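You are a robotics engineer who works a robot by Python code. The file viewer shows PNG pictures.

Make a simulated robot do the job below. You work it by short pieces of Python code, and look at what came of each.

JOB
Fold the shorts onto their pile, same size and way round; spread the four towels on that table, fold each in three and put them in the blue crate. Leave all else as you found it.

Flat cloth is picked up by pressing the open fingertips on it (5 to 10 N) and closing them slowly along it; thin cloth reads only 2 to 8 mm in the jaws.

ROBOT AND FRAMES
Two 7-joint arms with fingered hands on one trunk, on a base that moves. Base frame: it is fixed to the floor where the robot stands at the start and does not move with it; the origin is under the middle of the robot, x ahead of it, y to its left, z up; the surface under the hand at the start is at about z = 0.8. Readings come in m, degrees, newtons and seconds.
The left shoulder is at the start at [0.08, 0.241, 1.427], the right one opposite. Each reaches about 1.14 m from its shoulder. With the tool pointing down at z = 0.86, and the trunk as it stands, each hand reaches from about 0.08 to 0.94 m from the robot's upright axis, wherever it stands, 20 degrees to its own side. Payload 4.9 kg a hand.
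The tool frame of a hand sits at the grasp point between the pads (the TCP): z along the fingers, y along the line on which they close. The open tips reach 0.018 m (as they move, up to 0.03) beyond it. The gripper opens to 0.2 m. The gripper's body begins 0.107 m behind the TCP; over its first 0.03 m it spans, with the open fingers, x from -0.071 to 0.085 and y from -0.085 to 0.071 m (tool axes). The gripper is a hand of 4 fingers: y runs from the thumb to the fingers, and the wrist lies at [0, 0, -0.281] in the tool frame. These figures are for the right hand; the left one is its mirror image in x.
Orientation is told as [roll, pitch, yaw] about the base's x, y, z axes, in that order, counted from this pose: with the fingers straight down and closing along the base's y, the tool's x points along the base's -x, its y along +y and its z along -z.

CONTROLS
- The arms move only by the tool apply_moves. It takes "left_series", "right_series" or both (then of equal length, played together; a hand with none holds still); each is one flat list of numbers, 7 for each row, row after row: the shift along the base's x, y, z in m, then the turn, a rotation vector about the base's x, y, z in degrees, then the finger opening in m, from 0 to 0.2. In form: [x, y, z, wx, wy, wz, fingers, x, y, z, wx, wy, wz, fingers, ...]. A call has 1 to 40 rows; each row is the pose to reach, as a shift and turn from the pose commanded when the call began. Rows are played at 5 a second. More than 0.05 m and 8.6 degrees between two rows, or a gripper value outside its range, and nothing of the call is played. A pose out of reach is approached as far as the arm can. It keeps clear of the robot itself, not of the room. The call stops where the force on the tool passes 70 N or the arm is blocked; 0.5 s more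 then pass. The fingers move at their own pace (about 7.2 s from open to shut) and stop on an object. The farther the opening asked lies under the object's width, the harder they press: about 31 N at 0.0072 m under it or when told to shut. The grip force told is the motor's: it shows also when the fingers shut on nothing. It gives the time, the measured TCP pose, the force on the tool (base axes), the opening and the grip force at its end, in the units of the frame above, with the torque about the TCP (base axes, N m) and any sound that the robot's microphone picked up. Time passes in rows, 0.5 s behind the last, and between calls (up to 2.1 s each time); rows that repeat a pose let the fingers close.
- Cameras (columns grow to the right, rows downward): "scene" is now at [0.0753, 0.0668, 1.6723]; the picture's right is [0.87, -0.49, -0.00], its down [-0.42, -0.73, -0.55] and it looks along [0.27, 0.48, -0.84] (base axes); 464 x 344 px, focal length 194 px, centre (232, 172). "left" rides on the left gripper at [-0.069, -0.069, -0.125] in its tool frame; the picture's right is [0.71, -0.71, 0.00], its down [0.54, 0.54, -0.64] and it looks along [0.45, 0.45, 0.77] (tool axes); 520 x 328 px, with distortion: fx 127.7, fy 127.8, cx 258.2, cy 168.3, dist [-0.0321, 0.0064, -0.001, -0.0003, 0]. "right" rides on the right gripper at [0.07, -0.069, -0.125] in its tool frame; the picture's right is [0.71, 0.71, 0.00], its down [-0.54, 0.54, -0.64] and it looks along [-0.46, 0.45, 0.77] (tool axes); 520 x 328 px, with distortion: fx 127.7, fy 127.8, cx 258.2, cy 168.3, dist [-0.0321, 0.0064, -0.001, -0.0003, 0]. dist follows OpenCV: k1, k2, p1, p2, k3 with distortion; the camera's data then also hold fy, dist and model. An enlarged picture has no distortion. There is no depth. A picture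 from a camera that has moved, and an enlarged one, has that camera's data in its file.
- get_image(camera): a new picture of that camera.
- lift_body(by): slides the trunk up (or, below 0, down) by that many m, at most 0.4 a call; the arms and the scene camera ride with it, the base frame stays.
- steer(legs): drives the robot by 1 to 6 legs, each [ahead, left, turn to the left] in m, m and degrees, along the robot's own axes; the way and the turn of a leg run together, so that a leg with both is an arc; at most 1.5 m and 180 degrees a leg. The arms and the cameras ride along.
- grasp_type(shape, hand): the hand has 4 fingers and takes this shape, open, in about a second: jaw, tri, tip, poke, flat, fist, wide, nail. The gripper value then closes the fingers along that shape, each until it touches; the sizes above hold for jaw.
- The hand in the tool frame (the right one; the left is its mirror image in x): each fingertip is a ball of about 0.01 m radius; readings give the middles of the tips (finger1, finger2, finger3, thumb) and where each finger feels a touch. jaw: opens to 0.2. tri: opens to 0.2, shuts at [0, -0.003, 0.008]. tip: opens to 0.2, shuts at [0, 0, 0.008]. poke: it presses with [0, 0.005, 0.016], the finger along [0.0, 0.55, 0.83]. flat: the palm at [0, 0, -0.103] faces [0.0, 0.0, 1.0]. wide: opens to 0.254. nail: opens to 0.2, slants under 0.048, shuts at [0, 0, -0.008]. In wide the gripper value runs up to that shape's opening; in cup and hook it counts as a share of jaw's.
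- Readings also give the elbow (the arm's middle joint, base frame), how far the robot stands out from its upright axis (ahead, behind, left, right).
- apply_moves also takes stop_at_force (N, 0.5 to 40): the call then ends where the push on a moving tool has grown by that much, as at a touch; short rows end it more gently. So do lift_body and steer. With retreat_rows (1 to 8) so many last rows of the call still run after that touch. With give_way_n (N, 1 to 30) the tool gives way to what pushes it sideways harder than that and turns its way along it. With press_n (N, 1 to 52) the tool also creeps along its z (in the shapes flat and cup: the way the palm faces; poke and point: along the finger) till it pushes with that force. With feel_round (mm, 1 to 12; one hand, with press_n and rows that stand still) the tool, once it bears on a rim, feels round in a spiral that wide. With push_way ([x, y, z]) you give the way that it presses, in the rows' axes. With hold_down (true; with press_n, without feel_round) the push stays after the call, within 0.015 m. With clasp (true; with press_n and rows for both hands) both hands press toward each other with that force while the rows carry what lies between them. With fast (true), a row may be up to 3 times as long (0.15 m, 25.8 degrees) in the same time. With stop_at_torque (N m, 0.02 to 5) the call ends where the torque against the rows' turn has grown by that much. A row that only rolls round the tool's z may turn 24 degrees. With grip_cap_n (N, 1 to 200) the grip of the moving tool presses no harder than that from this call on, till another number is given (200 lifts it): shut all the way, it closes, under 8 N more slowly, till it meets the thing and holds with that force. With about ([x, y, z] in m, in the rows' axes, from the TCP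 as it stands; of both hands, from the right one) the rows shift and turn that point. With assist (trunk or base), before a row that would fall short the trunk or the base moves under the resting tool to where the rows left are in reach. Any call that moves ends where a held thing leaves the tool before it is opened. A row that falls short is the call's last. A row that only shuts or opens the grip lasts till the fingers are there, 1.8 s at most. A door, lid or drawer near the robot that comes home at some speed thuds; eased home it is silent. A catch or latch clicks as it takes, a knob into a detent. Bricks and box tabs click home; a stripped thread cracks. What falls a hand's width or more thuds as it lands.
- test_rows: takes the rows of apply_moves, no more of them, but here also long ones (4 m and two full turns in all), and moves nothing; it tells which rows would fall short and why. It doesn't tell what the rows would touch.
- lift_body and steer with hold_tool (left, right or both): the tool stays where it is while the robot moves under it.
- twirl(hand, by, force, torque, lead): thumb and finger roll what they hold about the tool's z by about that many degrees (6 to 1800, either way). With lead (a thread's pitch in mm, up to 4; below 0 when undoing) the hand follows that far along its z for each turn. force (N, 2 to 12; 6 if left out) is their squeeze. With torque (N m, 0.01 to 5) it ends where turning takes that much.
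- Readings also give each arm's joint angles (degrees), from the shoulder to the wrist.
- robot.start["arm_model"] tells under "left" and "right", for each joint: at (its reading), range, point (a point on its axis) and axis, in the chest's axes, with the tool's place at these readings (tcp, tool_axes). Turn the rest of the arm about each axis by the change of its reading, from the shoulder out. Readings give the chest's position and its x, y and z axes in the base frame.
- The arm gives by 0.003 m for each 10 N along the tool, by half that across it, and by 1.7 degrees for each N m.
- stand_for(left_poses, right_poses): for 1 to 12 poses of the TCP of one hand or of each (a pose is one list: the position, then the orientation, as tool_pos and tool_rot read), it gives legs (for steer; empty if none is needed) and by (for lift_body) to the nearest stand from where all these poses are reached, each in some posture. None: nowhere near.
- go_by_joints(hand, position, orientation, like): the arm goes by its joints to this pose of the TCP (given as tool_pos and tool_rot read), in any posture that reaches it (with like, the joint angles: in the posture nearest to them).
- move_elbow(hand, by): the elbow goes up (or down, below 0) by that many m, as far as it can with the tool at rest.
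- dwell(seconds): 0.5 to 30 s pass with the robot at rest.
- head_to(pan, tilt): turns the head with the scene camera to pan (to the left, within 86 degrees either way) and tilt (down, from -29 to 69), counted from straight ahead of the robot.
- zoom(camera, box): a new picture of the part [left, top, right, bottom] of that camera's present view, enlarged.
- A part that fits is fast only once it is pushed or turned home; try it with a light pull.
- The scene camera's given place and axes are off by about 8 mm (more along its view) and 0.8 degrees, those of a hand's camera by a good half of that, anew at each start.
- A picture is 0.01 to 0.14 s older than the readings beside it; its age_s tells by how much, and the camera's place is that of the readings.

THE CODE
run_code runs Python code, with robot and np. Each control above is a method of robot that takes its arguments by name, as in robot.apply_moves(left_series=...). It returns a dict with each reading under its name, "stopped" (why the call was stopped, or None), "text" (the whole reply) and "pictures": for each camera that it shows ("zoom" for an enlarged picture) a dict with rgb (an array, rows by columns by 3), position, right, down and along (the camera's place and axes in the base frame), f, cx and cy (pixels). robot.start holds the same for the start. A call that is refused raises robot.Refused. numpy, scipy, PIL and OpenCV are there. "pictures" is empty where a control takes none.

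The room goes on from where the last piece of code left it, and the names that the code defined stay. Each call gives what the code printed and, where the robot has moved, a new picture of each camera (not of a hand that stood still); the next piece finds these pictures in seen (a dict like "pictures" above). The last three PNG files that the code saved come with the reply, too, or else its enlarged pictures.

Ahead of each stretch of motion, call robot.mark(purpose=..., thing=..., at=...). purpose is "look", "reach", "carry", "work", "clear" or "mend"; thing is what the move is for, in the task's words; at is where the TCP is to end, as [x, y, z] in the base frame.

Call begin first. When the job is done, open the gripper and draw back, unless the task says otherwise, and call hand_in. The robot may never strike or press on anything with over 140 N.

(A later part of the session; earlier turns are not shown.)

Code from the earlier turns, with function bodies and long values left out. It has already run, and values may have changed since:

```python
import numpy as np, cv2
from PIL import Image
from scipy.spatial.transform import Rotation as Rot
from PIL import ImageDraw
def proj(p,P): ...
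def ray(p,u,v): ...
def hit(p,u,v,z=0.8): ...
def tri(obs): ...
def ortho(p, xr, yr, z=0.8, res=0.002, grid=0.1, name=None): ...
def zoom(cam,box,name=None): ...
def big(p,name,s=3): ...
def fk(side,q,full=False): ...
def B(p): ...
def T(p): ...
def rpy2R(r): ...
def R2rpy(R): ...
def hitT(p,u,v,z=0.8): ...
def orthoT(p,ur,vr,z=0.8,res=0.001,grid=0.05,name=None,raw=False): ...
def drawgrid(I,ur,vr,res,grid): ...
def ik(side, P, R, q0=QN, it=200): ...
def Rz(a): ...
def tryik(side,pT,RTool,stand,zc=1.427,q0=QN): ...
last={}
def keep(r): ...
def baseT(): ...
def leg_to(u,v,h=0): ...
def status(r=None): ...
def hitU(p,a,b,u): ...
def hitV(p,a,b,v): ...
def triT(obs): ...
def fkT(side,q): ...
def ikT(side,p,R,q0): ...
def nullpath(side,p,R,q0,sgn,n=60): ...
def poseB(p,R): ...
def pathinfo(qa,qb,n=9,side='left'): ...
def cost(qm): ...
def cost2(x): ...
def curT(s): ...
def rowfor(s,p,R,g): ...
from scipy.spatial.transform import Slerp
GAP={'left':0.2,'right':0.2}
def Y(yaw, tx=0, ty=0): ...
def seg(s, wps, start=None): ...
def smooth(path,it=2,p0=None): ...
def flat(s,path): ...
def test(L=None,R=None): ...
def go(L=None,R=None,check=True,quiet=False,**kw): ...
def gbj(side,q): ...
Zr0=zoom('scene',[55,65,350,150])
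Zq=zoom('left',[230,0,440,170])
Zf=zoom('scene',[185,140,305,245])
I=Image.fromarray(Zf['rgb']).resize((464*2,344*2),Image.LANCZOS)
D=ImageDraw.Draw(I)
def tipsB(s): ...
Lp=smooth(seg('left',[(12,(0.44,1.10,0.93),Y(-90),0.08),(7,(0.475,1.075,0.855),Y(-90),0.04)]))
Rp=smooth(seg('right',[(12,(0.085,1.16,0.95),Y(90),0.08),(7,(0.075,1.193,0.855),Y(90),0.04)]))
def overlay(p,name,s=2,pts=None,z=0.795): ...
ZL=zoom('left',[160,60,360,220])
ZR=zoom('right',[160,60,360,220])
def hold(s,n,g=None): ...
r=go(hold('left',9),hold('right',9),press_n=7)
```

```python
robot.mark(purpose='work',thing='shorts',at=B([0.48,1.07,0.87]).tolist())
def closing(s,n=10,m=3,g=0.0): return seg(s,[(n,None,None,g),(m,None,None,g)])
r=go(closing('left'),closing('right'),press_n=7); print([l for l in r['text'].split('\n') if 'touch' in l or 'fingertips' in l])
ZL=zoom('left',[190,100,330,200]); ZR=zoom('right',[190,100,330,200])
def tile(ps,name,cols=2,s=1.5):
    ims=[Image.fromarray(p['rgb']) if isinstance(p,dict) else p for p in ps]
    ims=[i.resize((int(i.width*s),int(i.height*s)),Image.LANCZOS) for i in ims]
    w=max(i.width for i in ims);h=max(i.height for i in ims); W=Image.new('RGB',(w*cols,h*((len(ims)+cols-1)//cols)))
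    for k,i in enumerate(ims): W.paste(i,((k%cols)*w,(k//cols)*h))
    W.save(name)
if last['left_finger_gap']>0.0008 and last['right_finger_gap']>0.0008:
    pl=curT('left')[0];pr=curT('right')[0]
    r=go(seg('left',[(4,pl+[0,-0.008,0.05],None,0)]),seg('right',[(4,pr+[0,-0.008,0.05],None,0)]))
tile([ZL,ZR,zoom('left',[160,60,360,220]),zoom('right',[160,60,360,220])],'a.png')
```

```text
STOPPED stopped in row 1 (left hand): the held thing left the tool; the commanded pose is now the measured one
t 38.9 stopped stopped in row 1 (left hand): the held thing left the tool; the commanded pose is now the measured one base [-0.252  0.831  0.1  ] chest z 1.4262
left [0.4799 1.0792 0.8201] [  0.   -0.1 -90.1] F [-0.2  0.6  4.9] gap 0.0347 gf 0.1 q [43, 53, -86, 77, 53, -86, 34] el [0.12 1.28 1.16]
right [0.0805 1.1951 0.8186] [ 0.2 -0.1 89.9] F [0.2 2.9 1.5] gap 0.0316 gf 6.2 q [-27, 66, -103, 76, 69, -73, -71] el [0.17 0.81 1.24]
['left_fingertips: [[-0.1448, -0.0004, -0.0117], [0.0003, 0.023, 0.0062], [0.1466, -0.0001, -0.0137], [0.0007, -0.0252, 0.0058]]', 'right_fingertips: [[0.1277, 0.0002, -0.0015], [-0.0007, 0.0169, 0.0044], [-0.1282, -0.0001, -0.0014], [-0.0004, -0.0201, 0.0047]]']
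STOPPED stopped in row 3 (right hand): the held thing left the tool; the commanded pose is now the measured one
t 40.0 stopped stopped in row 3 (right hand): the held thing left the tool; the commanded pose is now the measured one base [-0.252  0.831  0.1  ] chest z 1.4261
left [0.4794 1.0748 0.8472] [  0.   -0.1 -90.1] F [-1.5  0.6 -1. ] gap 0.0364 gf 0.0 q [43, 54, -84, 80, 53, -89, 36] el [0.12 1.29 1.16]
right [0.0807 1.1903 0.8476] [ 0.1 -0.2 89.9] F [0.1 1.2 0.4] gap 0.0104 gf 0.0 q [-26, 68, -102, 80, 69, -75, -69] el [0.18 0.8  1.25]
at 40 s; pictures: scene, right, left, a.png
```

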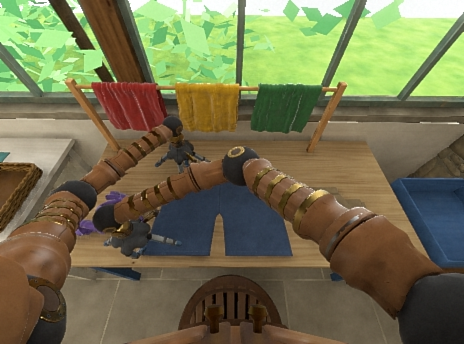

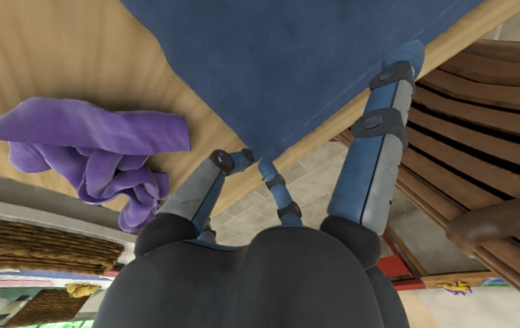

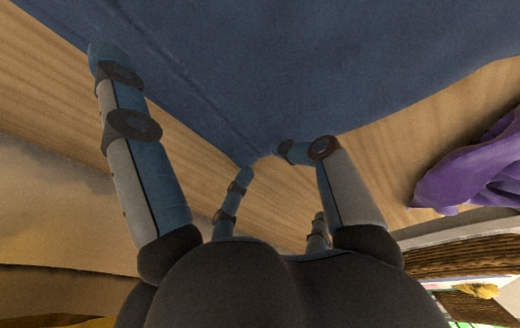

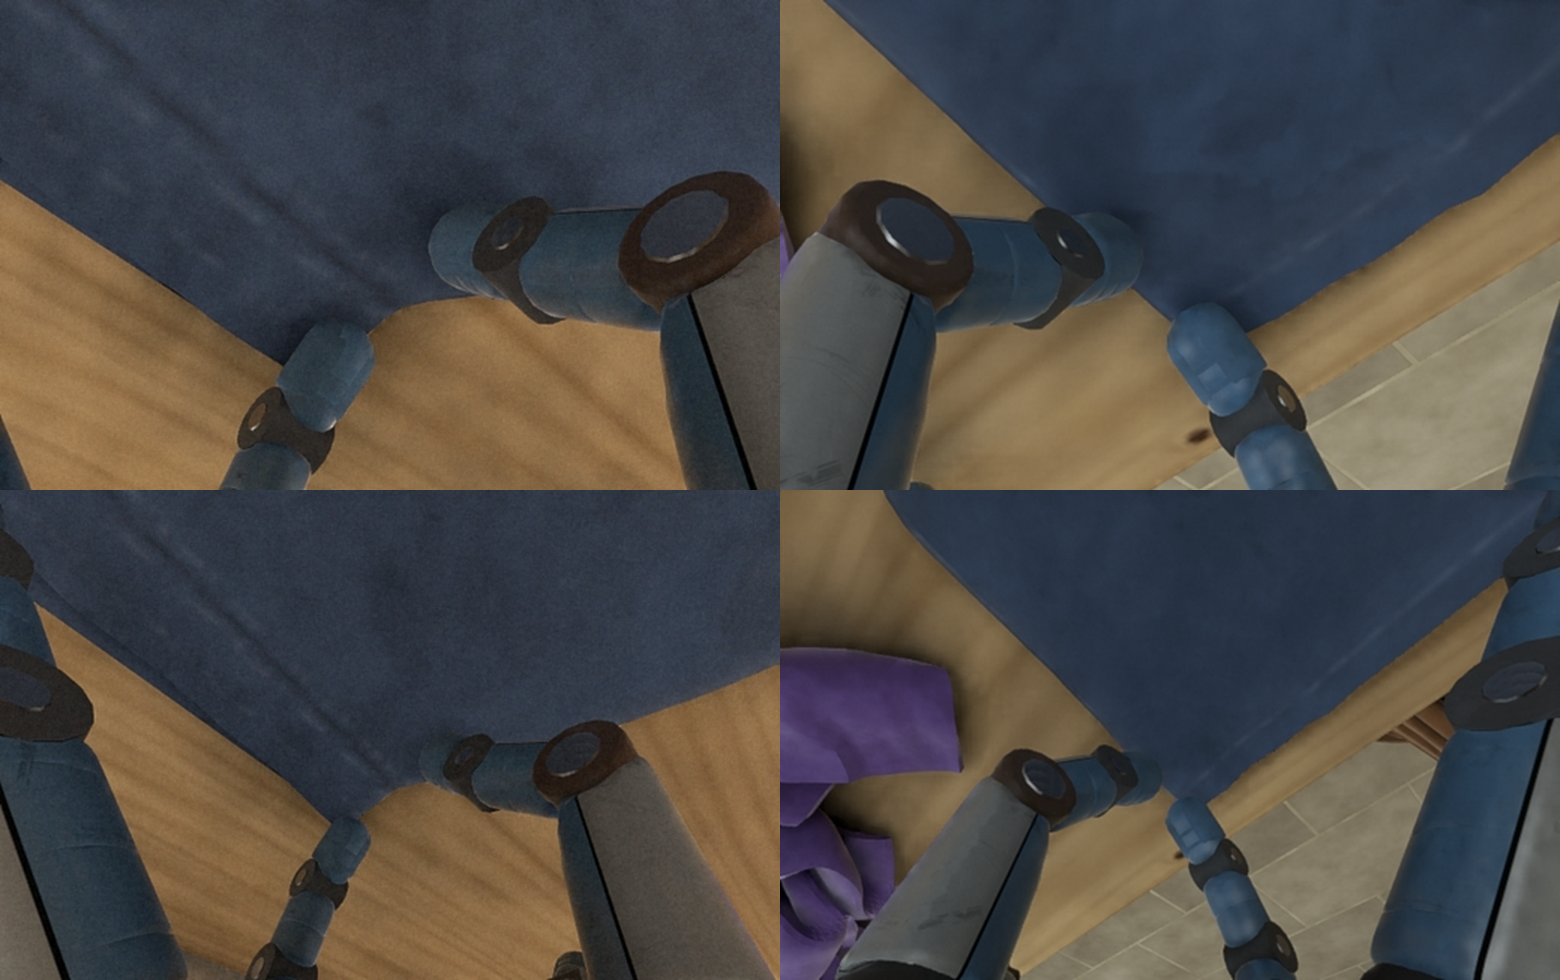

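```python
robot.mark(purpose='mend',thing='shorts',at=B([0.48,1.08,0.821]).tolist())
GAP.update(left=0.04,right=0.04)
r=go(seg('left',[(4,(0.480,1.080,0.832),Y(-90),0.04),(2,(0.480,1.080,0.8225),None,None)]),seg('right',[(4,(0.081,1.195,0.832),Y(90),0.04),(2,(0.081,1.195,0.8225),None,None)]))
def tl(r): print([l for l in r['text'].split('\n') if 'touch' in l or 'fingertips' in l or 'mean' in l])
r=go(hold('left',3),hold('right',3),press_n=7); tl(r)
GAP.update(left=0,right=0)
r=go(hold('left',4),hold('right',4),press_n=7); tl(r)
tile([zoom('left',[190,100,330,200]),zoom('right',[190,100,330,200])],'a.png')
```

```text
t 42.3 stopped None base [-0.252  0.831  0.1  ] chest z 1.4262
left [0.4806 1.0801 0.8226] [ -0.1  -0.1 -90.2] F [ 0.1 -1.7  2.1] gap 0.0384 gf 0.1 q [43, 52, -85, 78, 52, -86, 34] el [0.12 1.28 1.16]
right [0.0807 1.1947 0.8222] [ 0.2 -0.1 89.9] F [0.6 0.4 1. ] gap 0.0389 gf 0.0 q [-27, 66, -102, 76, 68, -74, -71] el [0.17 0.81 1.24]
t 43.4 stopped None base [-0.252  0.831  0.1  ] chest z 1.4262
left [0.4802 1.08   0.8214] [  0.   -0.1 -90.2] F [-0.  -1.5  5.4] gap 0.0409 gf 0.2 q [43, 52, -85, 77, 52, -86, 34] el [0.12 1.28 1.16]
right [0.0814 1.195  0.8203] [ 0.1 -0.1 89.9] F [0.6 0.4 4.3] gap 0.0403 gf 0.1 q [-27, 66, -102, 76, 68, -74, -71] el [0.17 0.81 1.23]
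['left_mean force: [0.63, -1.4, 4.3]', 'left_fingertips: [[-0.1462, 0.001, -0.0132], [-0.0004, 0.0302, 0.0077], [0.1466, -0.0001, -0.0137], [0.0001, -0.0291, 0.0085]]', 'right_mean force: [0.18, 0.56, 3.3]', 'right_fingertips: [[0.143, -0.0002, -0.0108], [-0.0001, 0.029, 0.0076], [-0.1466, 0.0, -0.0128], [0.0001, -0.0286, 0.0085]]']
t 46.7 stopped None base [-0.252  0.831  0.1  ] chest z 1.4262
left [0.4799 1.0797 0.8208] [ -0.1  -0.2 -90.2] F [-1.8 -2.7  7.4] gap 0.009 gf 30.9 q [43, 52, -85, 77, 52, -86, 34] el [0.12 1.28 1.16]
right [0.0813 1.1953 0.8189] [ 0.2 -0.1 89.9] F [ 0.6 -1.7  6.7] gap 0.0067 gf 31.3 q [-27, 65, -102, 76, 68, -74, -71] el [0.17 0.81 1.23]
['left_mean force: [-0.88, -2.92, 6.3]', 'left_fingertips: [[-0.1183, 0.0001, 0.0053], [0.0003, -0.0011, 0.0068], [0.1249, -0.0004, 0.0036], [0.0001, -0.0205, 0.0061]]', 'right_mean force: [0.83, -0.47, 5.34]', 'right_fingertips: [[0.1206, 0.0002, 0.0036], [-0.0002, 0.0012, 0.0059], [-0.1198, -0.0003, 0.0053], [0.0001, -0.0167, 0.005]]']
at 47 s; pictures: scene, right, left, a.png
```

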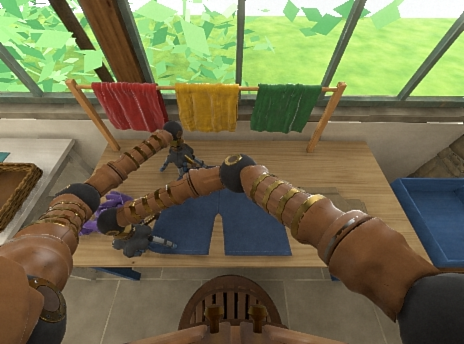

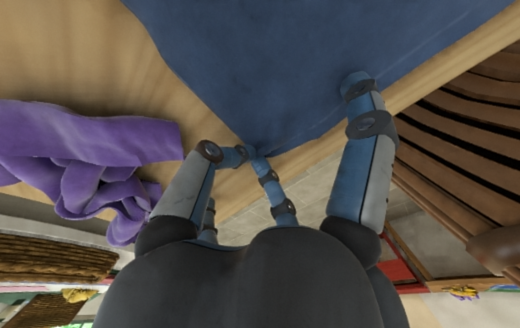

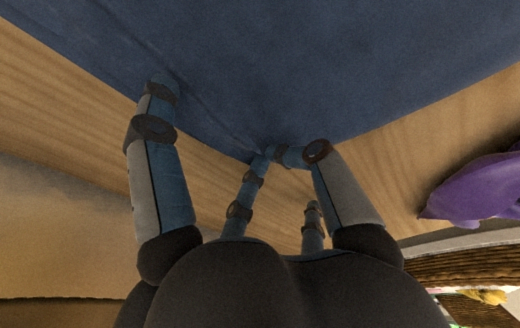

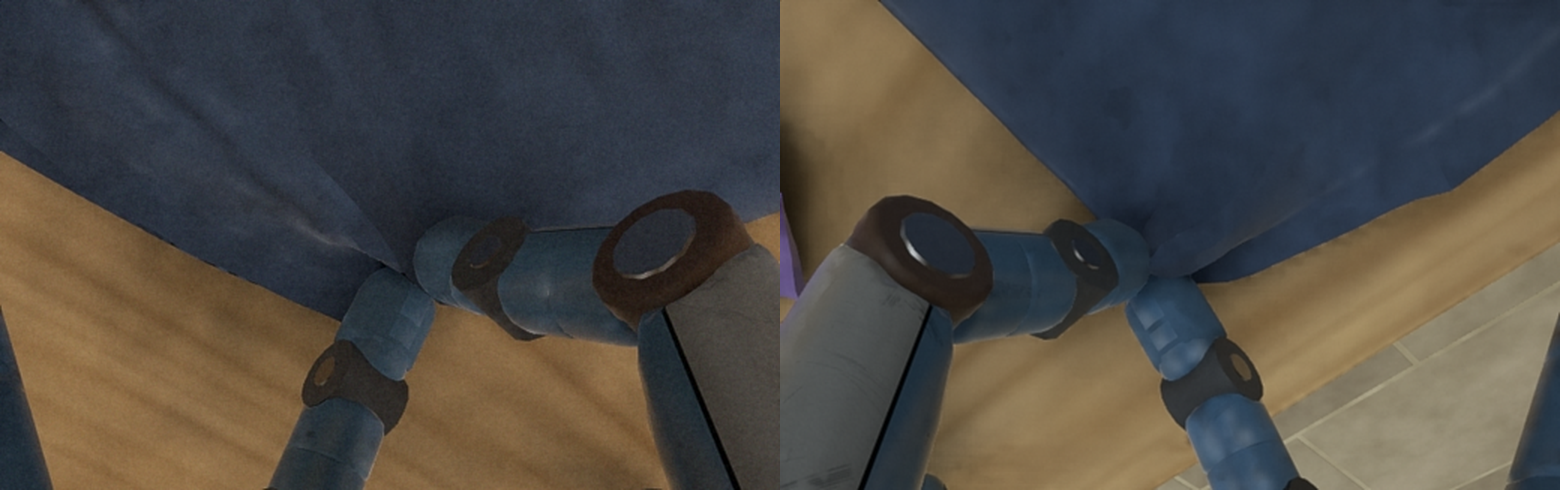

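```python
robot.mark(purpose='work',thing='shorts',at=B([0.48,1.06,0.89]).tolist())
pl=curT('left')[0];pr=curT('right')[0]
r=go(seg('left',[(2,pl+[0,-0.002,0.02],None,0),(3,pl+[0,-0.018,0.07],None,0)]),seg('right',[(2,pr+[0,-0.002,0.03],None,0),(3,pr+[0,-0.028,0.105],None,0)])); tl(r)
tile([zoom('left',[140,40,380,220]),zoom('right',[140,40,380,220]),zoom('scene',[90,130,300,270])],'a.png')
```

```text
t 48.4 stopped None base [-0.252  0.831  0.1  ] chest z 1.4262
left [0.4797 1.0622 0.8874] [ -0.1  -0.1 -90.1] F [-0.8  1.3 -2.1] gap 0.009 gf 30.3 q [43, 59, -87, 84, 59, -89, 41] el [0.14 1.3  1.2 ]
right [0.0813 1.1671 0.921 ] [ 0.1 -0.1 89.9] F [ 0.2 -0.4 -0.6] gap 0.0067 gf 31.0 q [-21, 71, -99, 91, 71, -82, -66] el [0.21 0.78 1.28]
['left_fingertips: [[-0.1161, 0.0003, 0.006], [-0.0002, 0.0005, 0.0074], [0.124, -0.0006, 0.0038], [0.0001, -0.0205, 0.0061]]', 'right_fingertips: [[0.1159, -0.0003, 0.0074], [-0.0002, 0.0012, 0.0059], [-0.1169, -0.0005, 0.006], [0.0001, -0.0167, 0.005]]']
at 49 s; pictures: scene, right, left, a.png
```

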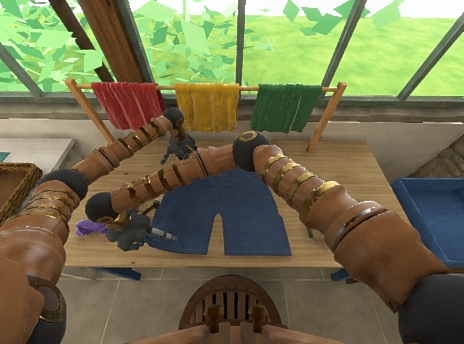

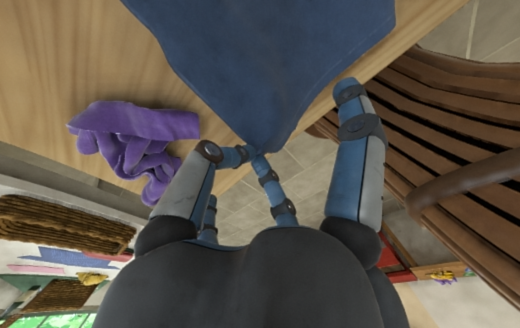

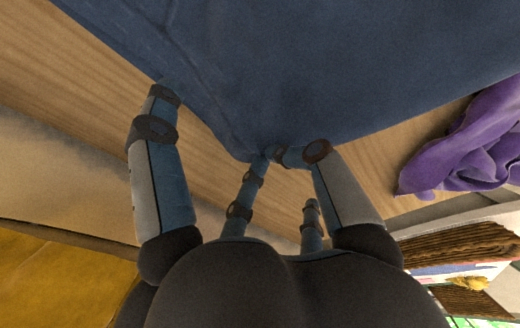

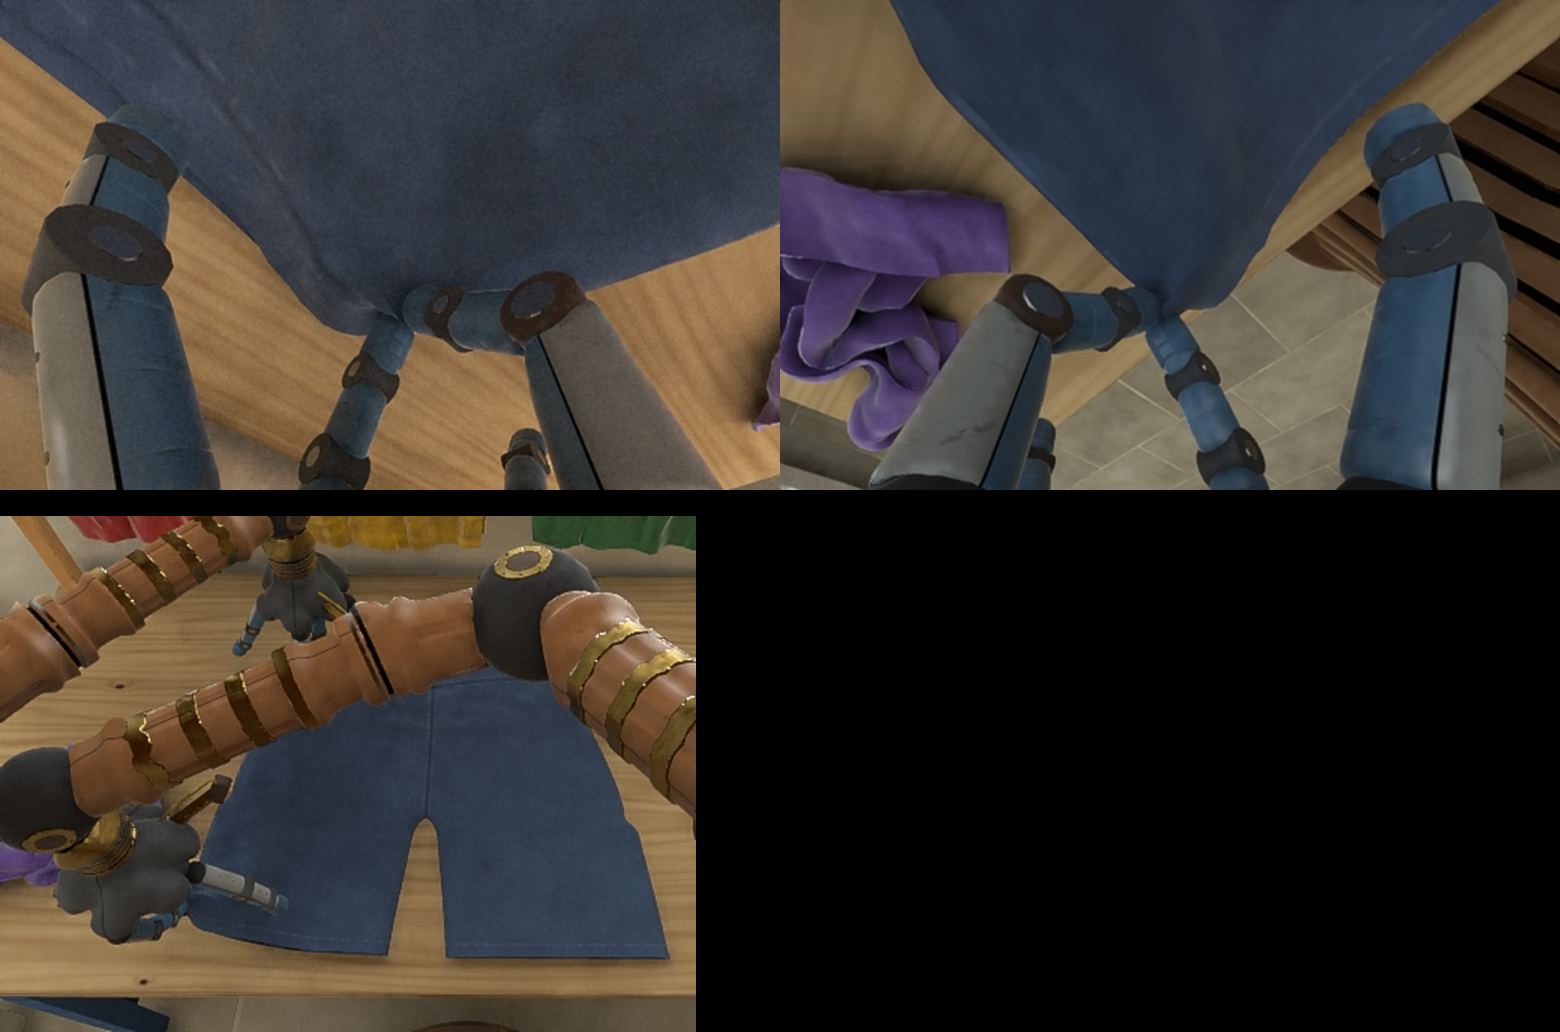

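```python
VC=0.892
def arc(s,u,rad,hf,a0,a1,n,z0=0.824,rad1=None):
    R=curT(s)[1]; out=[]
    for k,a in enumerate(np.linspace(a0,a1,n+1)[1:]):
        rr=rad if rad1 is None else rad+(rad1-rad)*(k+1)/n
        out.append((np.array([u,VC+rr*np.cos(np.radians(a)),z0+hf*rr*np.sin(np.radians(a))]),R,0.0))
    return out
Lp=arc('left',0.480,0.184,0.92,22,166,22,rad1=0.180); Rp=arc('right',0.081,0.296,0.92,21,169,22,rad1=0.293)
robot.mark(purpose='work',thing='shorts',at=B(Rp[-1][0]).tolist())
r=go(Lp,Rp); tl(r)
tile([zoom('left',[140,0,400,220]),zoom('right',[140,0,400,220]),zoom('scene',[170,140,340,270])],'a.png')
```

```text
right hand would fall short: row 14, 15, 16, 17, 18, 19, 20, 21 (row 14: joint 4 at its end (1 is at the shoulder); short by 0.018 m and 0.0 degrees; another posture of the arm reaches the last pose; with assist the robot looks for a place from which the rows are in reach)
Traceback (most recent call last):
  File "code29", line 11, in <module>
    r=go(Lp,Rp); tl(r)
  File "code19", line 37, in go
    if check and not test(l,r_): raise RuntimeError('not in reach')
                                 ^^^^^^^^^^^^^^^^^^^^^^^^^^^^^^^^^^
RuntimeError: not in reach
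at 49 s; pictures: scene
```

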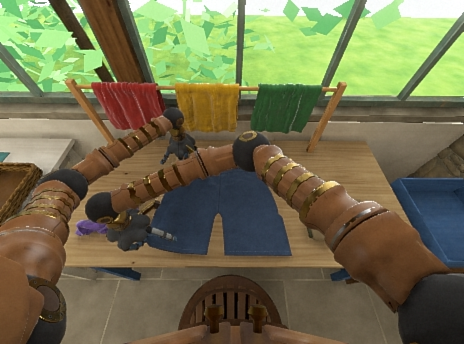

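```python
status()
Lp=arc('left',0.480,0.184,0.92,22,166,22,rad1=0.180); Rp=arc('right',0.081,0.296,0.92,21,169,22,rad1=0.293)
ok=False
for amp in (16,22,28):
    ty=np.interp(np.arange(22),[3,11,17,21],[0,amp,amp,amp*0.35])
    Rp2=[(p,Y(90,0,t),g) for (p,_,g),t in zip(Rp,ty)]
    ok=test(Lp,Rp2); print(amp,ok)
    if ok: break
if ok:
    robot.mark(purpose='work',thing='shorts',at=B(Rp[-1][0]).tolist())
    r=go(Lp,Rp2); tl(r)
    tile([zoom('left',[140,0,400,220]),zoom('right',[140,0,400,220]),zoom('scene',[170,140,340,270])],'a.png')
```

```text
t 48.4 stopped None base [-0.252  0.831  0.1  ] chest z 1.4262
left [0.4797 1.0622 0.8874] [ -0.1  -0.1 -90.1] F [-0.8  1.3 -2.1] gap 0.009 gf 30.3 q [43, 59, -87, 84, 59, -89, 41] el [0.14 1.3  1.2 ]
right [0.0813 1.1671 0.921 ] [ 0.1 -0.1 89.9] F [ 0.2 -0.4 -0.6] gap 0.0067 gf 31.0 q [-21, 71, -99, 91, 71, -82, -66] el [0.21 0.78 1.28]
16 True
t 54.2 stopped None base [-0.252  0.831  0.1  ] chest z 1.4259
left [0.4809 0.7166 0.8645] [ -0.1  -0.1 -90.1] F [-2.   0.  -0.8] gap 0.009 gf 31.3 q [2, 61, -80, 59, 60, -83, 57] el [0.22 1.04 1.22]
right [0.0813 0.6037 0.875 ] [ 5.3 -0.1 90.2] F [2.9 0.5 1. ] gap 0.0067 gf 30.6 q [67, 73, -132, 138, 52, -79, -99] el [0.02 0.21 1.27]
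['left_fingertips: [[-0.115, -0.0001, 0.006], [-0.0002, 0.0005, 0.0074], [0.124, -0.0006, 0.0038], [0.0001, -0.0205, 0.0061]]', 'right_fingertips: [[0.1159, -0.0003, 0.0074], [-0.0002, 0.0012, 0.0059], [-0.1169, -0.0005, 0.006], [0.0001, -0.0167, 0.005]]']
at 54 s; pictures: scene, right, left, a.png
```

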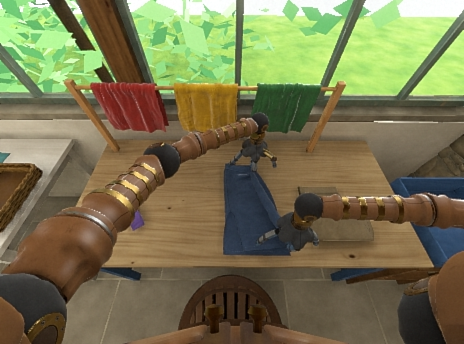

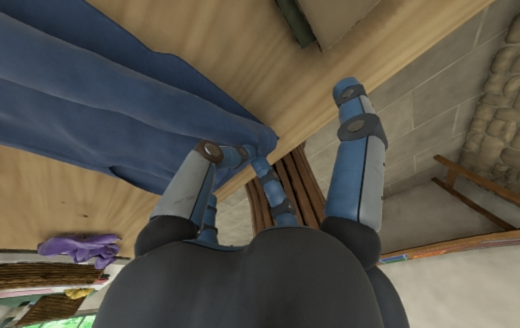

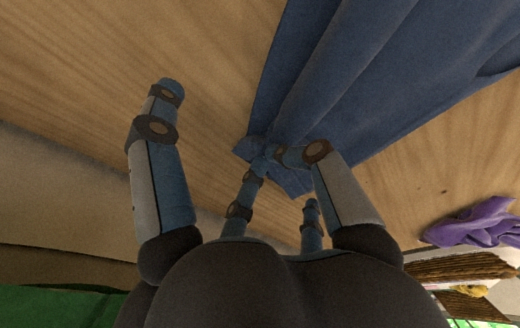

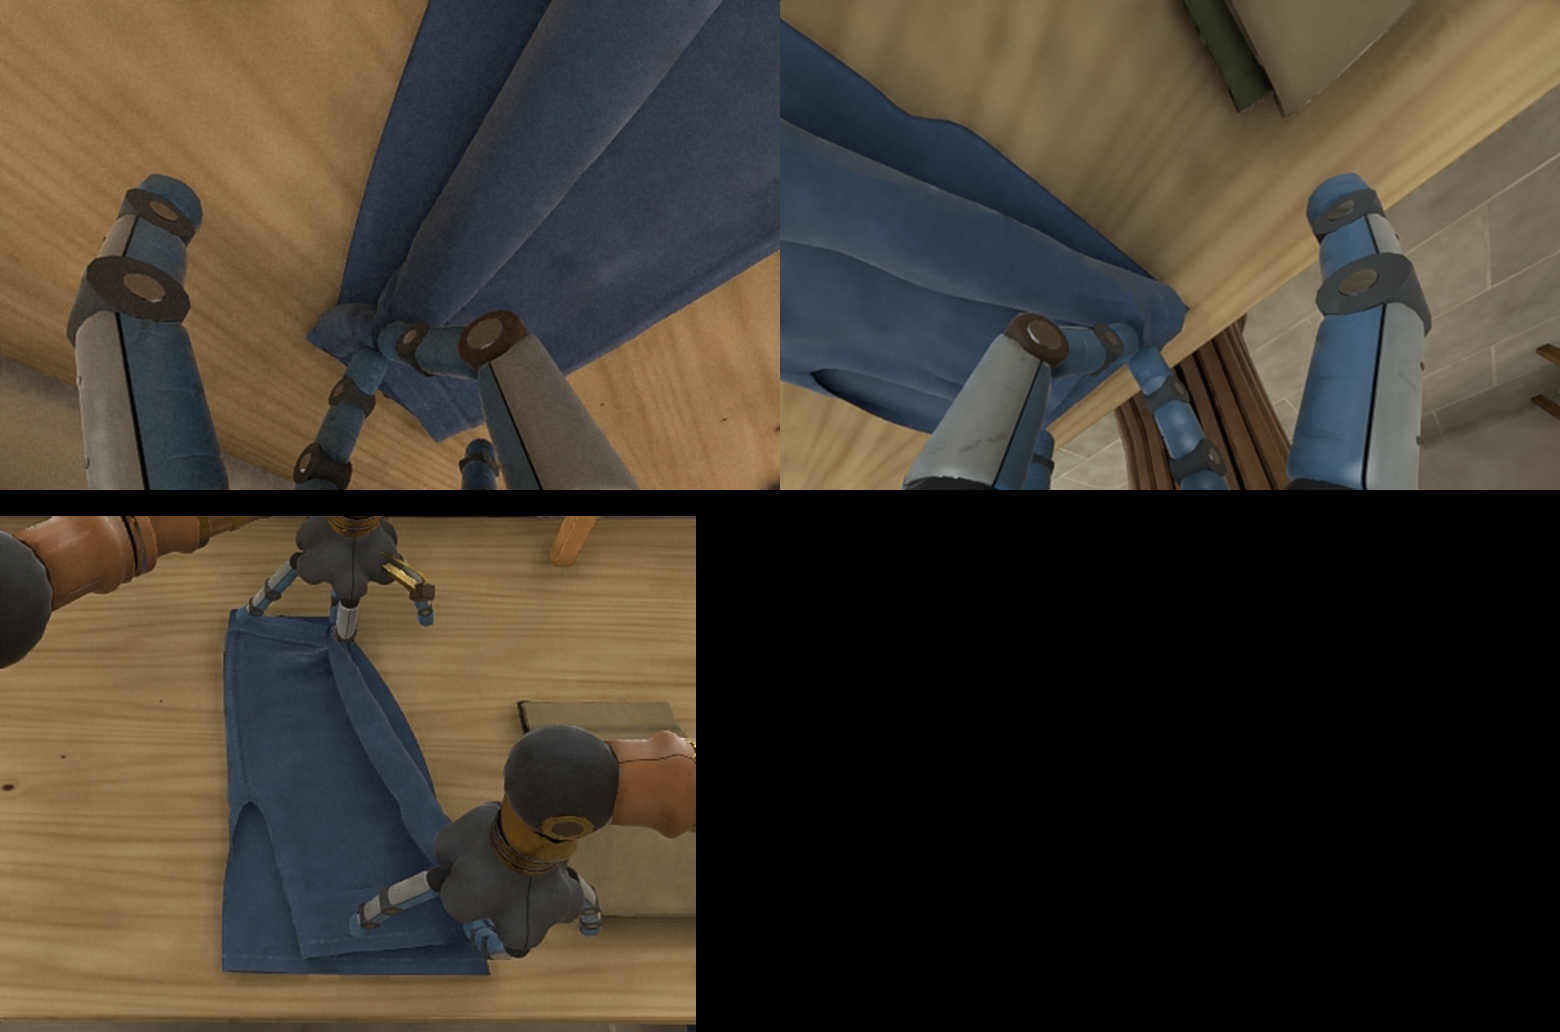

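```python
Z1=zoom('scene',[205,155,325,265]); orthoT(Z1,(-0.02,0.58),(0.48,0.98),z=0.805,res=0.0006,name='a.png')
big(zoom('right',[90,20,300,200]),'b.png',3); big(zoom('left',[220,0,460,210]),'c.png',3)
```

```text
at 54 s; pictures: a.png, b.png, c.png
```

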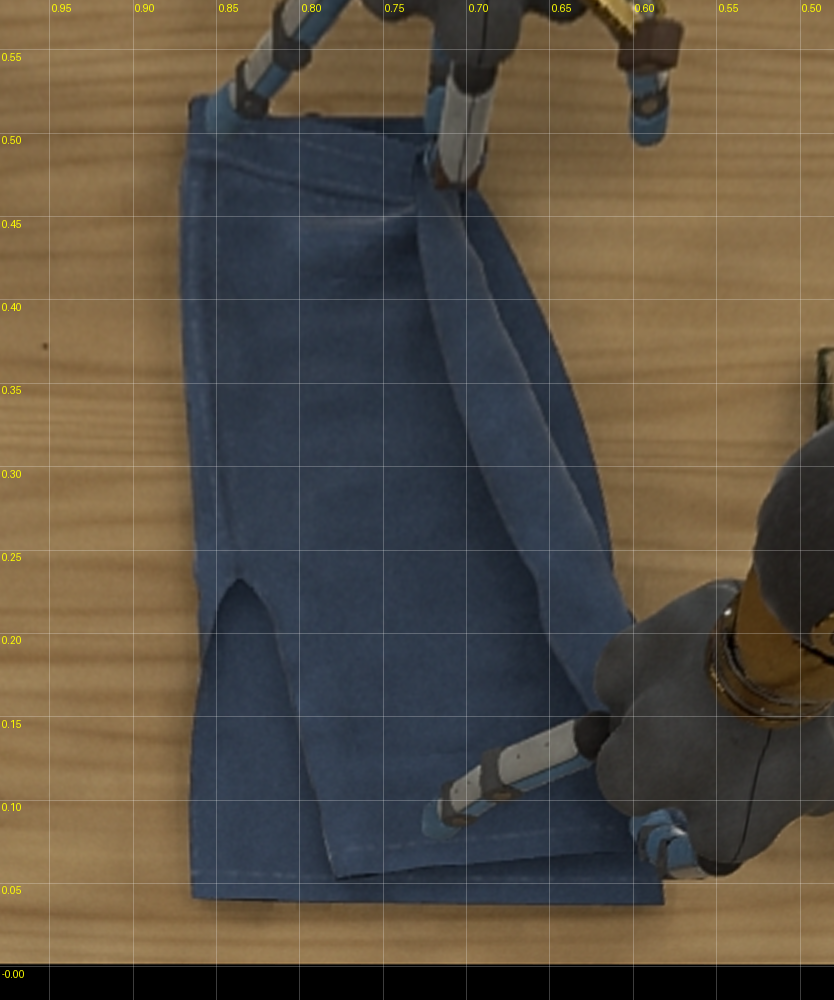

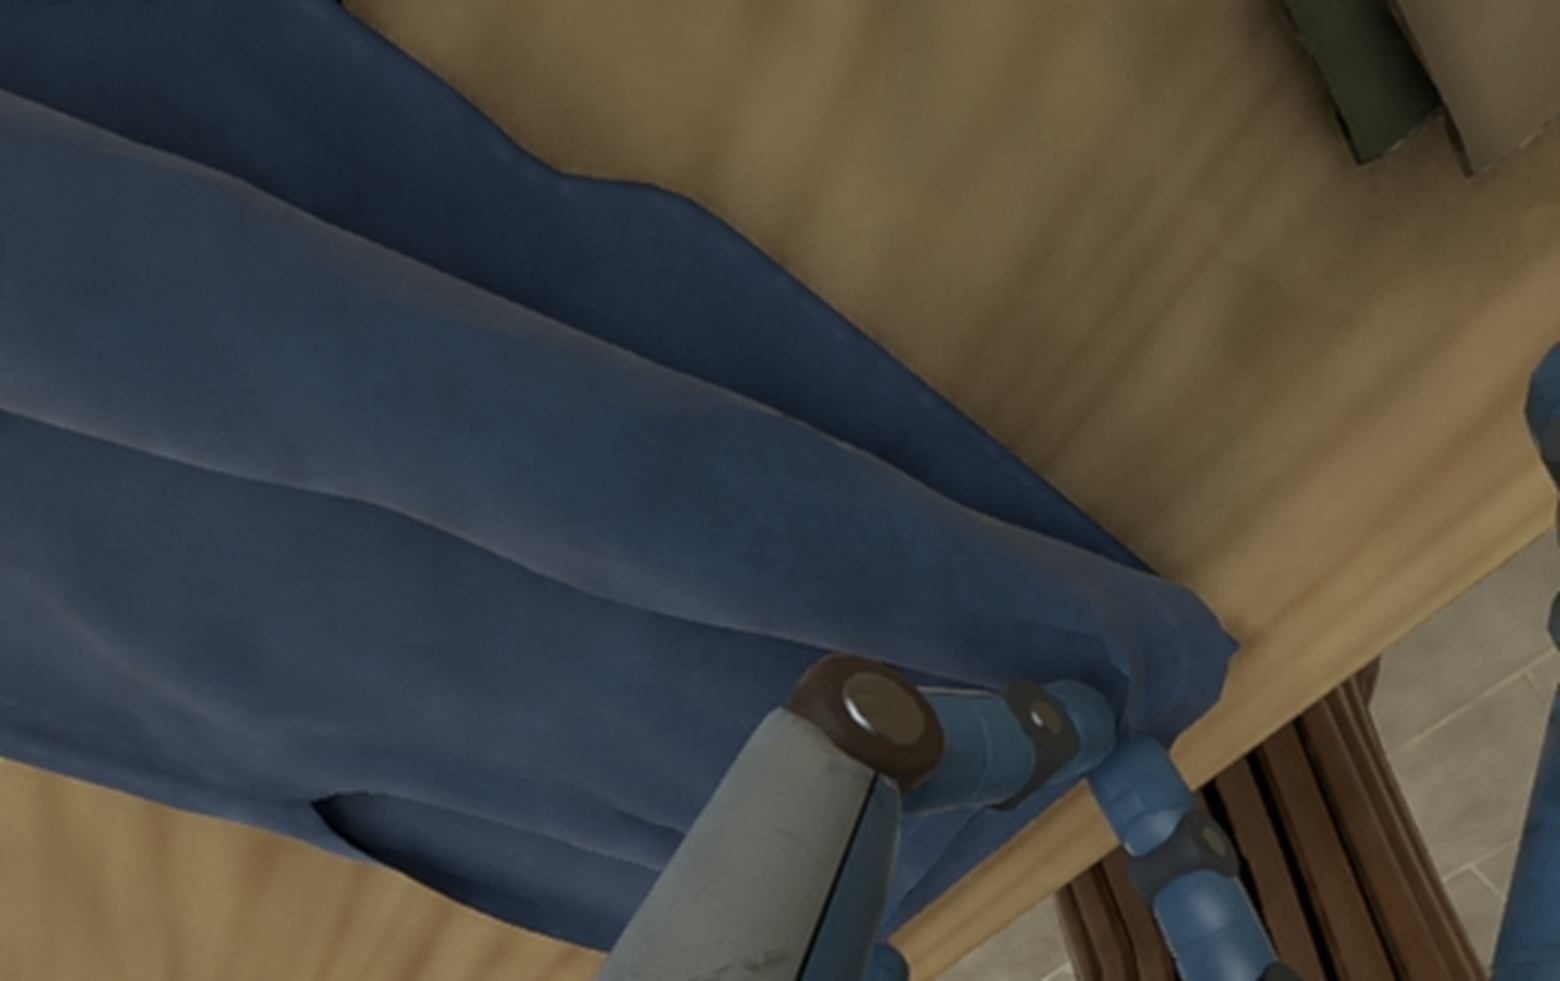

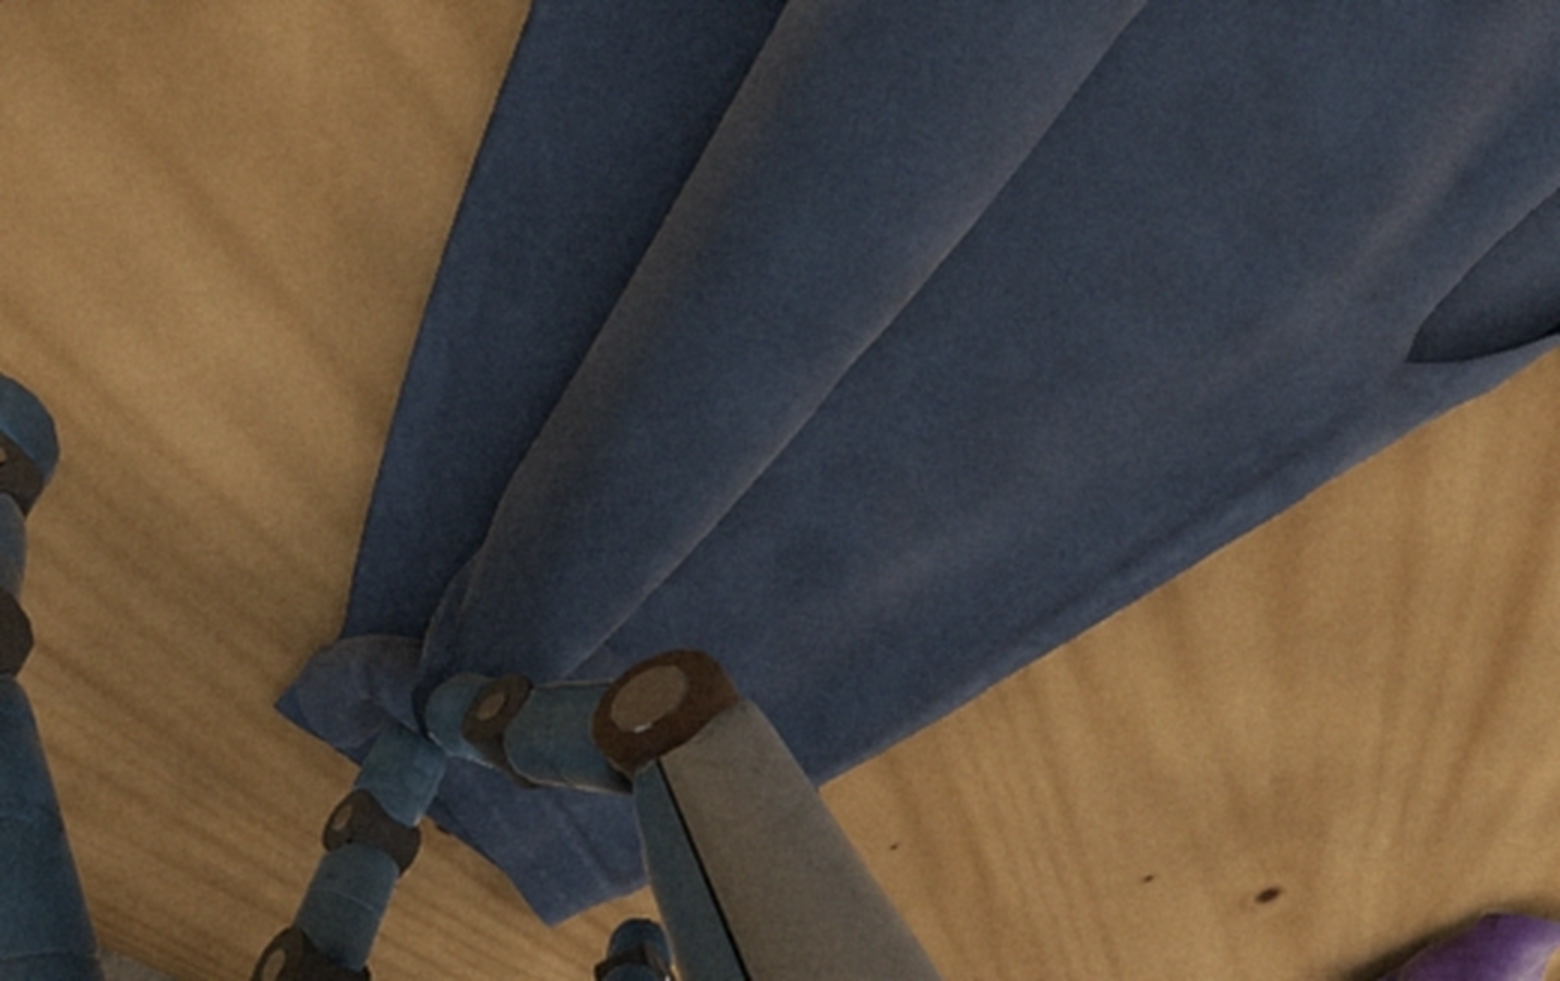

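```python
def spline(s,pts,n,Rs=None,g=0.0,start=None):
    from scipy.interpolate import PchipInterpolator
    p0,Rc=curT(s) if start is None else start
    P=np.array([p0]+[np.array(p,float) for p in pts]); t=np.arange(len(P))
    f=PchipInterpolator(t,P); ts=np.linspace(0,t[-1],n+1)[1:]
    Rs=[Rc]*(len(P)-1) if Rs is None else Rs
    sl=Slerp(t,Rot.from_matrix(np.array([Rc]+list(Rs))))
    gs=np.interp(ts,t,[GAP[s]]+list(g)) if np.ndim(g) else [g]*n
    return [(f(x),sl(x).as_matrix(),float(gg)) for x,gg in zip(ts,gs)]
Lw=[(0.48,0.775,0.935),(0.48,0.86,0.978),(0.48,0.95,0.975),(0.48,0.985,0.955),(0.48,0.91,0.955),(0.48,0.82,0.925),(0.48,0.765,0.862)]
Rw=[(0.081,0.70,0.995),(0.081,0.84,1.075),(0.081,0.97,1.075),(0.078,1.02,1.045),(0.076,0.90,1.045),(0.074,0.765,0.985),(0.074,0.675,0.872)]
Lp=spline('left',Lw,32); Rp=spline('right',Rw,32,Rs=[Y(90,0,t) for t in(15,14,8,6,10,12,4)])
robot.mark(purpose='mend',thing='shorts',at=B(Rw[-1]).tolist())
r=go(Lp,Rp); tl(r)
Z1=zoom('scene',[200,155,320,265]); orthoT(Z1,(-0.02,0.58),(0.48,0.98),z=0.805,res=0.0006,name='a.png')
tile([zoom('left',[140,0,460,220]),zoom('right',[80,0,400,220])],'b.png')
```

```text
t 61.2 stopped None base [-0.252  0.831  0.1  ] chest z 1.426
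left [0.4799 0.7651 0.8624] [  0.    0.2 -90. ] F [-3.7  0.9 -0.2] gap 0.009 gf 30.5 q [8, 59, -81, 66, 58, -85, 56] el [0.22 1.09 1.2 ]
right [0.0735 0.6747 0.8728] [ 4.2  0.  90.1] F [ 0.9 -0.1  0.9] gap 0.0067 gf 31.1 q [53, 71, -131, 138, 50, -79, -85] el [0.1  0.28 1.26]
['left_fingertips: [[-0.115, -0.0001, 0.006], [-0.0002, 0.0005, 0.0074], [0.124, -0.0006, 0.0038], [0.0001, -0.0205, 0.0061]]', 'right_fingertips: [[0.1159, -0.0003, 0.0074], [-0.0002, 0.0012, 0.0059], [-0.1169, -0.0005, 0.006], [0.0001, -0.0167, 0.005]]']
at 62 s; pictures: scene, right, left, a.png, b.png
```

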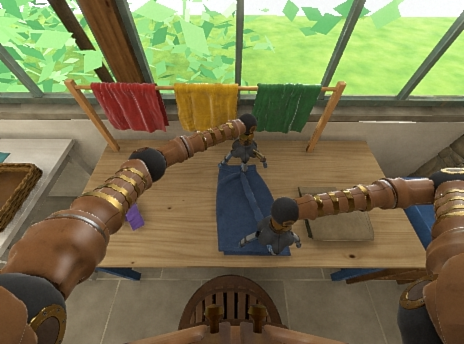

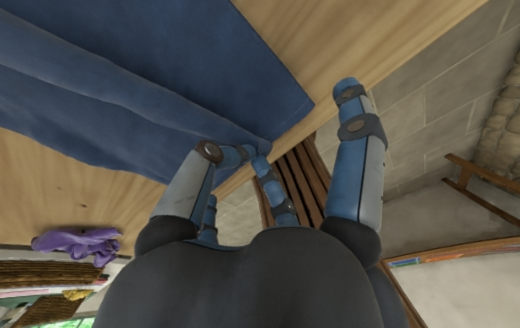

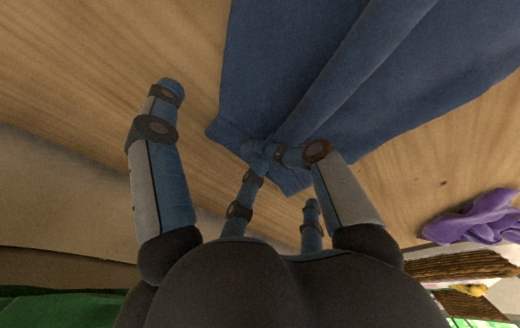

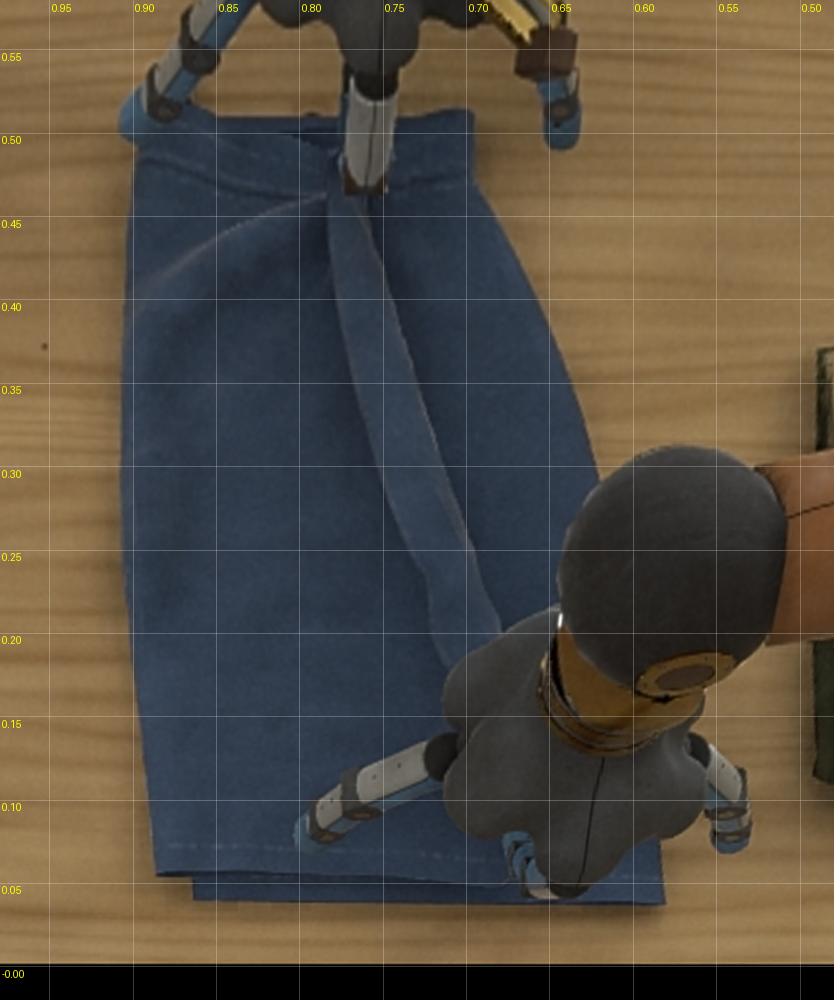

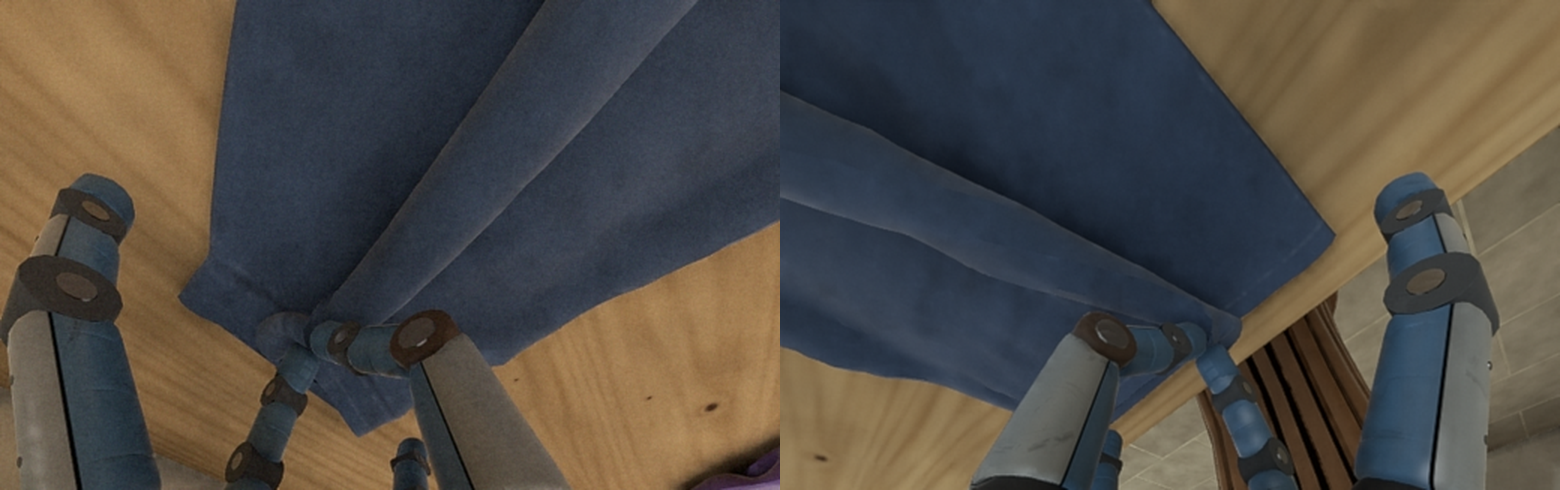

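```python
robot.mark(purpose='work',thing='shorts',at=B([0.066,0.648,0.873]).tolist())
Lp=seg('left',[(4,(0.483,0.741,0.873),Y(-90,22,0),0)]); Rp=seg('right',[(4,(0.066,0.648,0.873),Y(90,22,2),0)])
r=go(Lp,Rp,quiet=True)
Z0=zoom('scene',[200,155,320,265])
robot.mark(purpose='clear',thing='shorts',at=B([0.066,0.62,0.93]).tolist())
GAP.update(left=0.04,right=0.04)
r=go(hold('left',1),hold('right',1)); tl(r)
Z1=zoom('scene',[200,155,320,265])
tile([orthoT(z,(-0.02,0.58),(0.48,0.98),z=0.805,res=0.0007) for z in(Z0,Z1)],'a.png',s=1)
tile([zoom('left',[140,0,460,220]),zoom('right',[80,0,400,220])],'b.png')
```

```text
t 65.2 stopped None base [-0.252  0.831  0.1  ] chest z 1.4259
left [0.483  0.7415 0.8724] [  0.1  21.8 -90. ] F [-0.7  0.5 -0.4] gap 0.0403 gf 0.0 q [-12, 66, -84, 42, 57, -94, 57] el [0.22 0.95 1.25]
right [0.0662 0.6485 0.8729] [  2.5 -22.1  89. ] F [0.3 0.5 0.7] gap 0.042 gf 0.1 q [74, 79, -140, 139, 50, -49, -105] el [-0.03  0.18  1.31]
['left_mean force: [-1.86, 0.0, -0.83]', 'left_fingertips: [[-0.1462, -0.0001, -0.0127], [0.0001, 0.0307, 0.0084], [0.1436, 0.0003, -0.0102], [0.0004, -0.0306, 0.0077]]', 'right_mean force: [0.47, 0.62, 0.5]', 'right_fingertips: [[0.1463, -0.0004, -0.0122], [-0.0002, 0.0296, 0.0083], [-0.1434, -0.0002, -0.011], [0.0, -0.0295, 0.0074]]']
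at 65 s; pictures: scene, right, left, a.png, b.png
```

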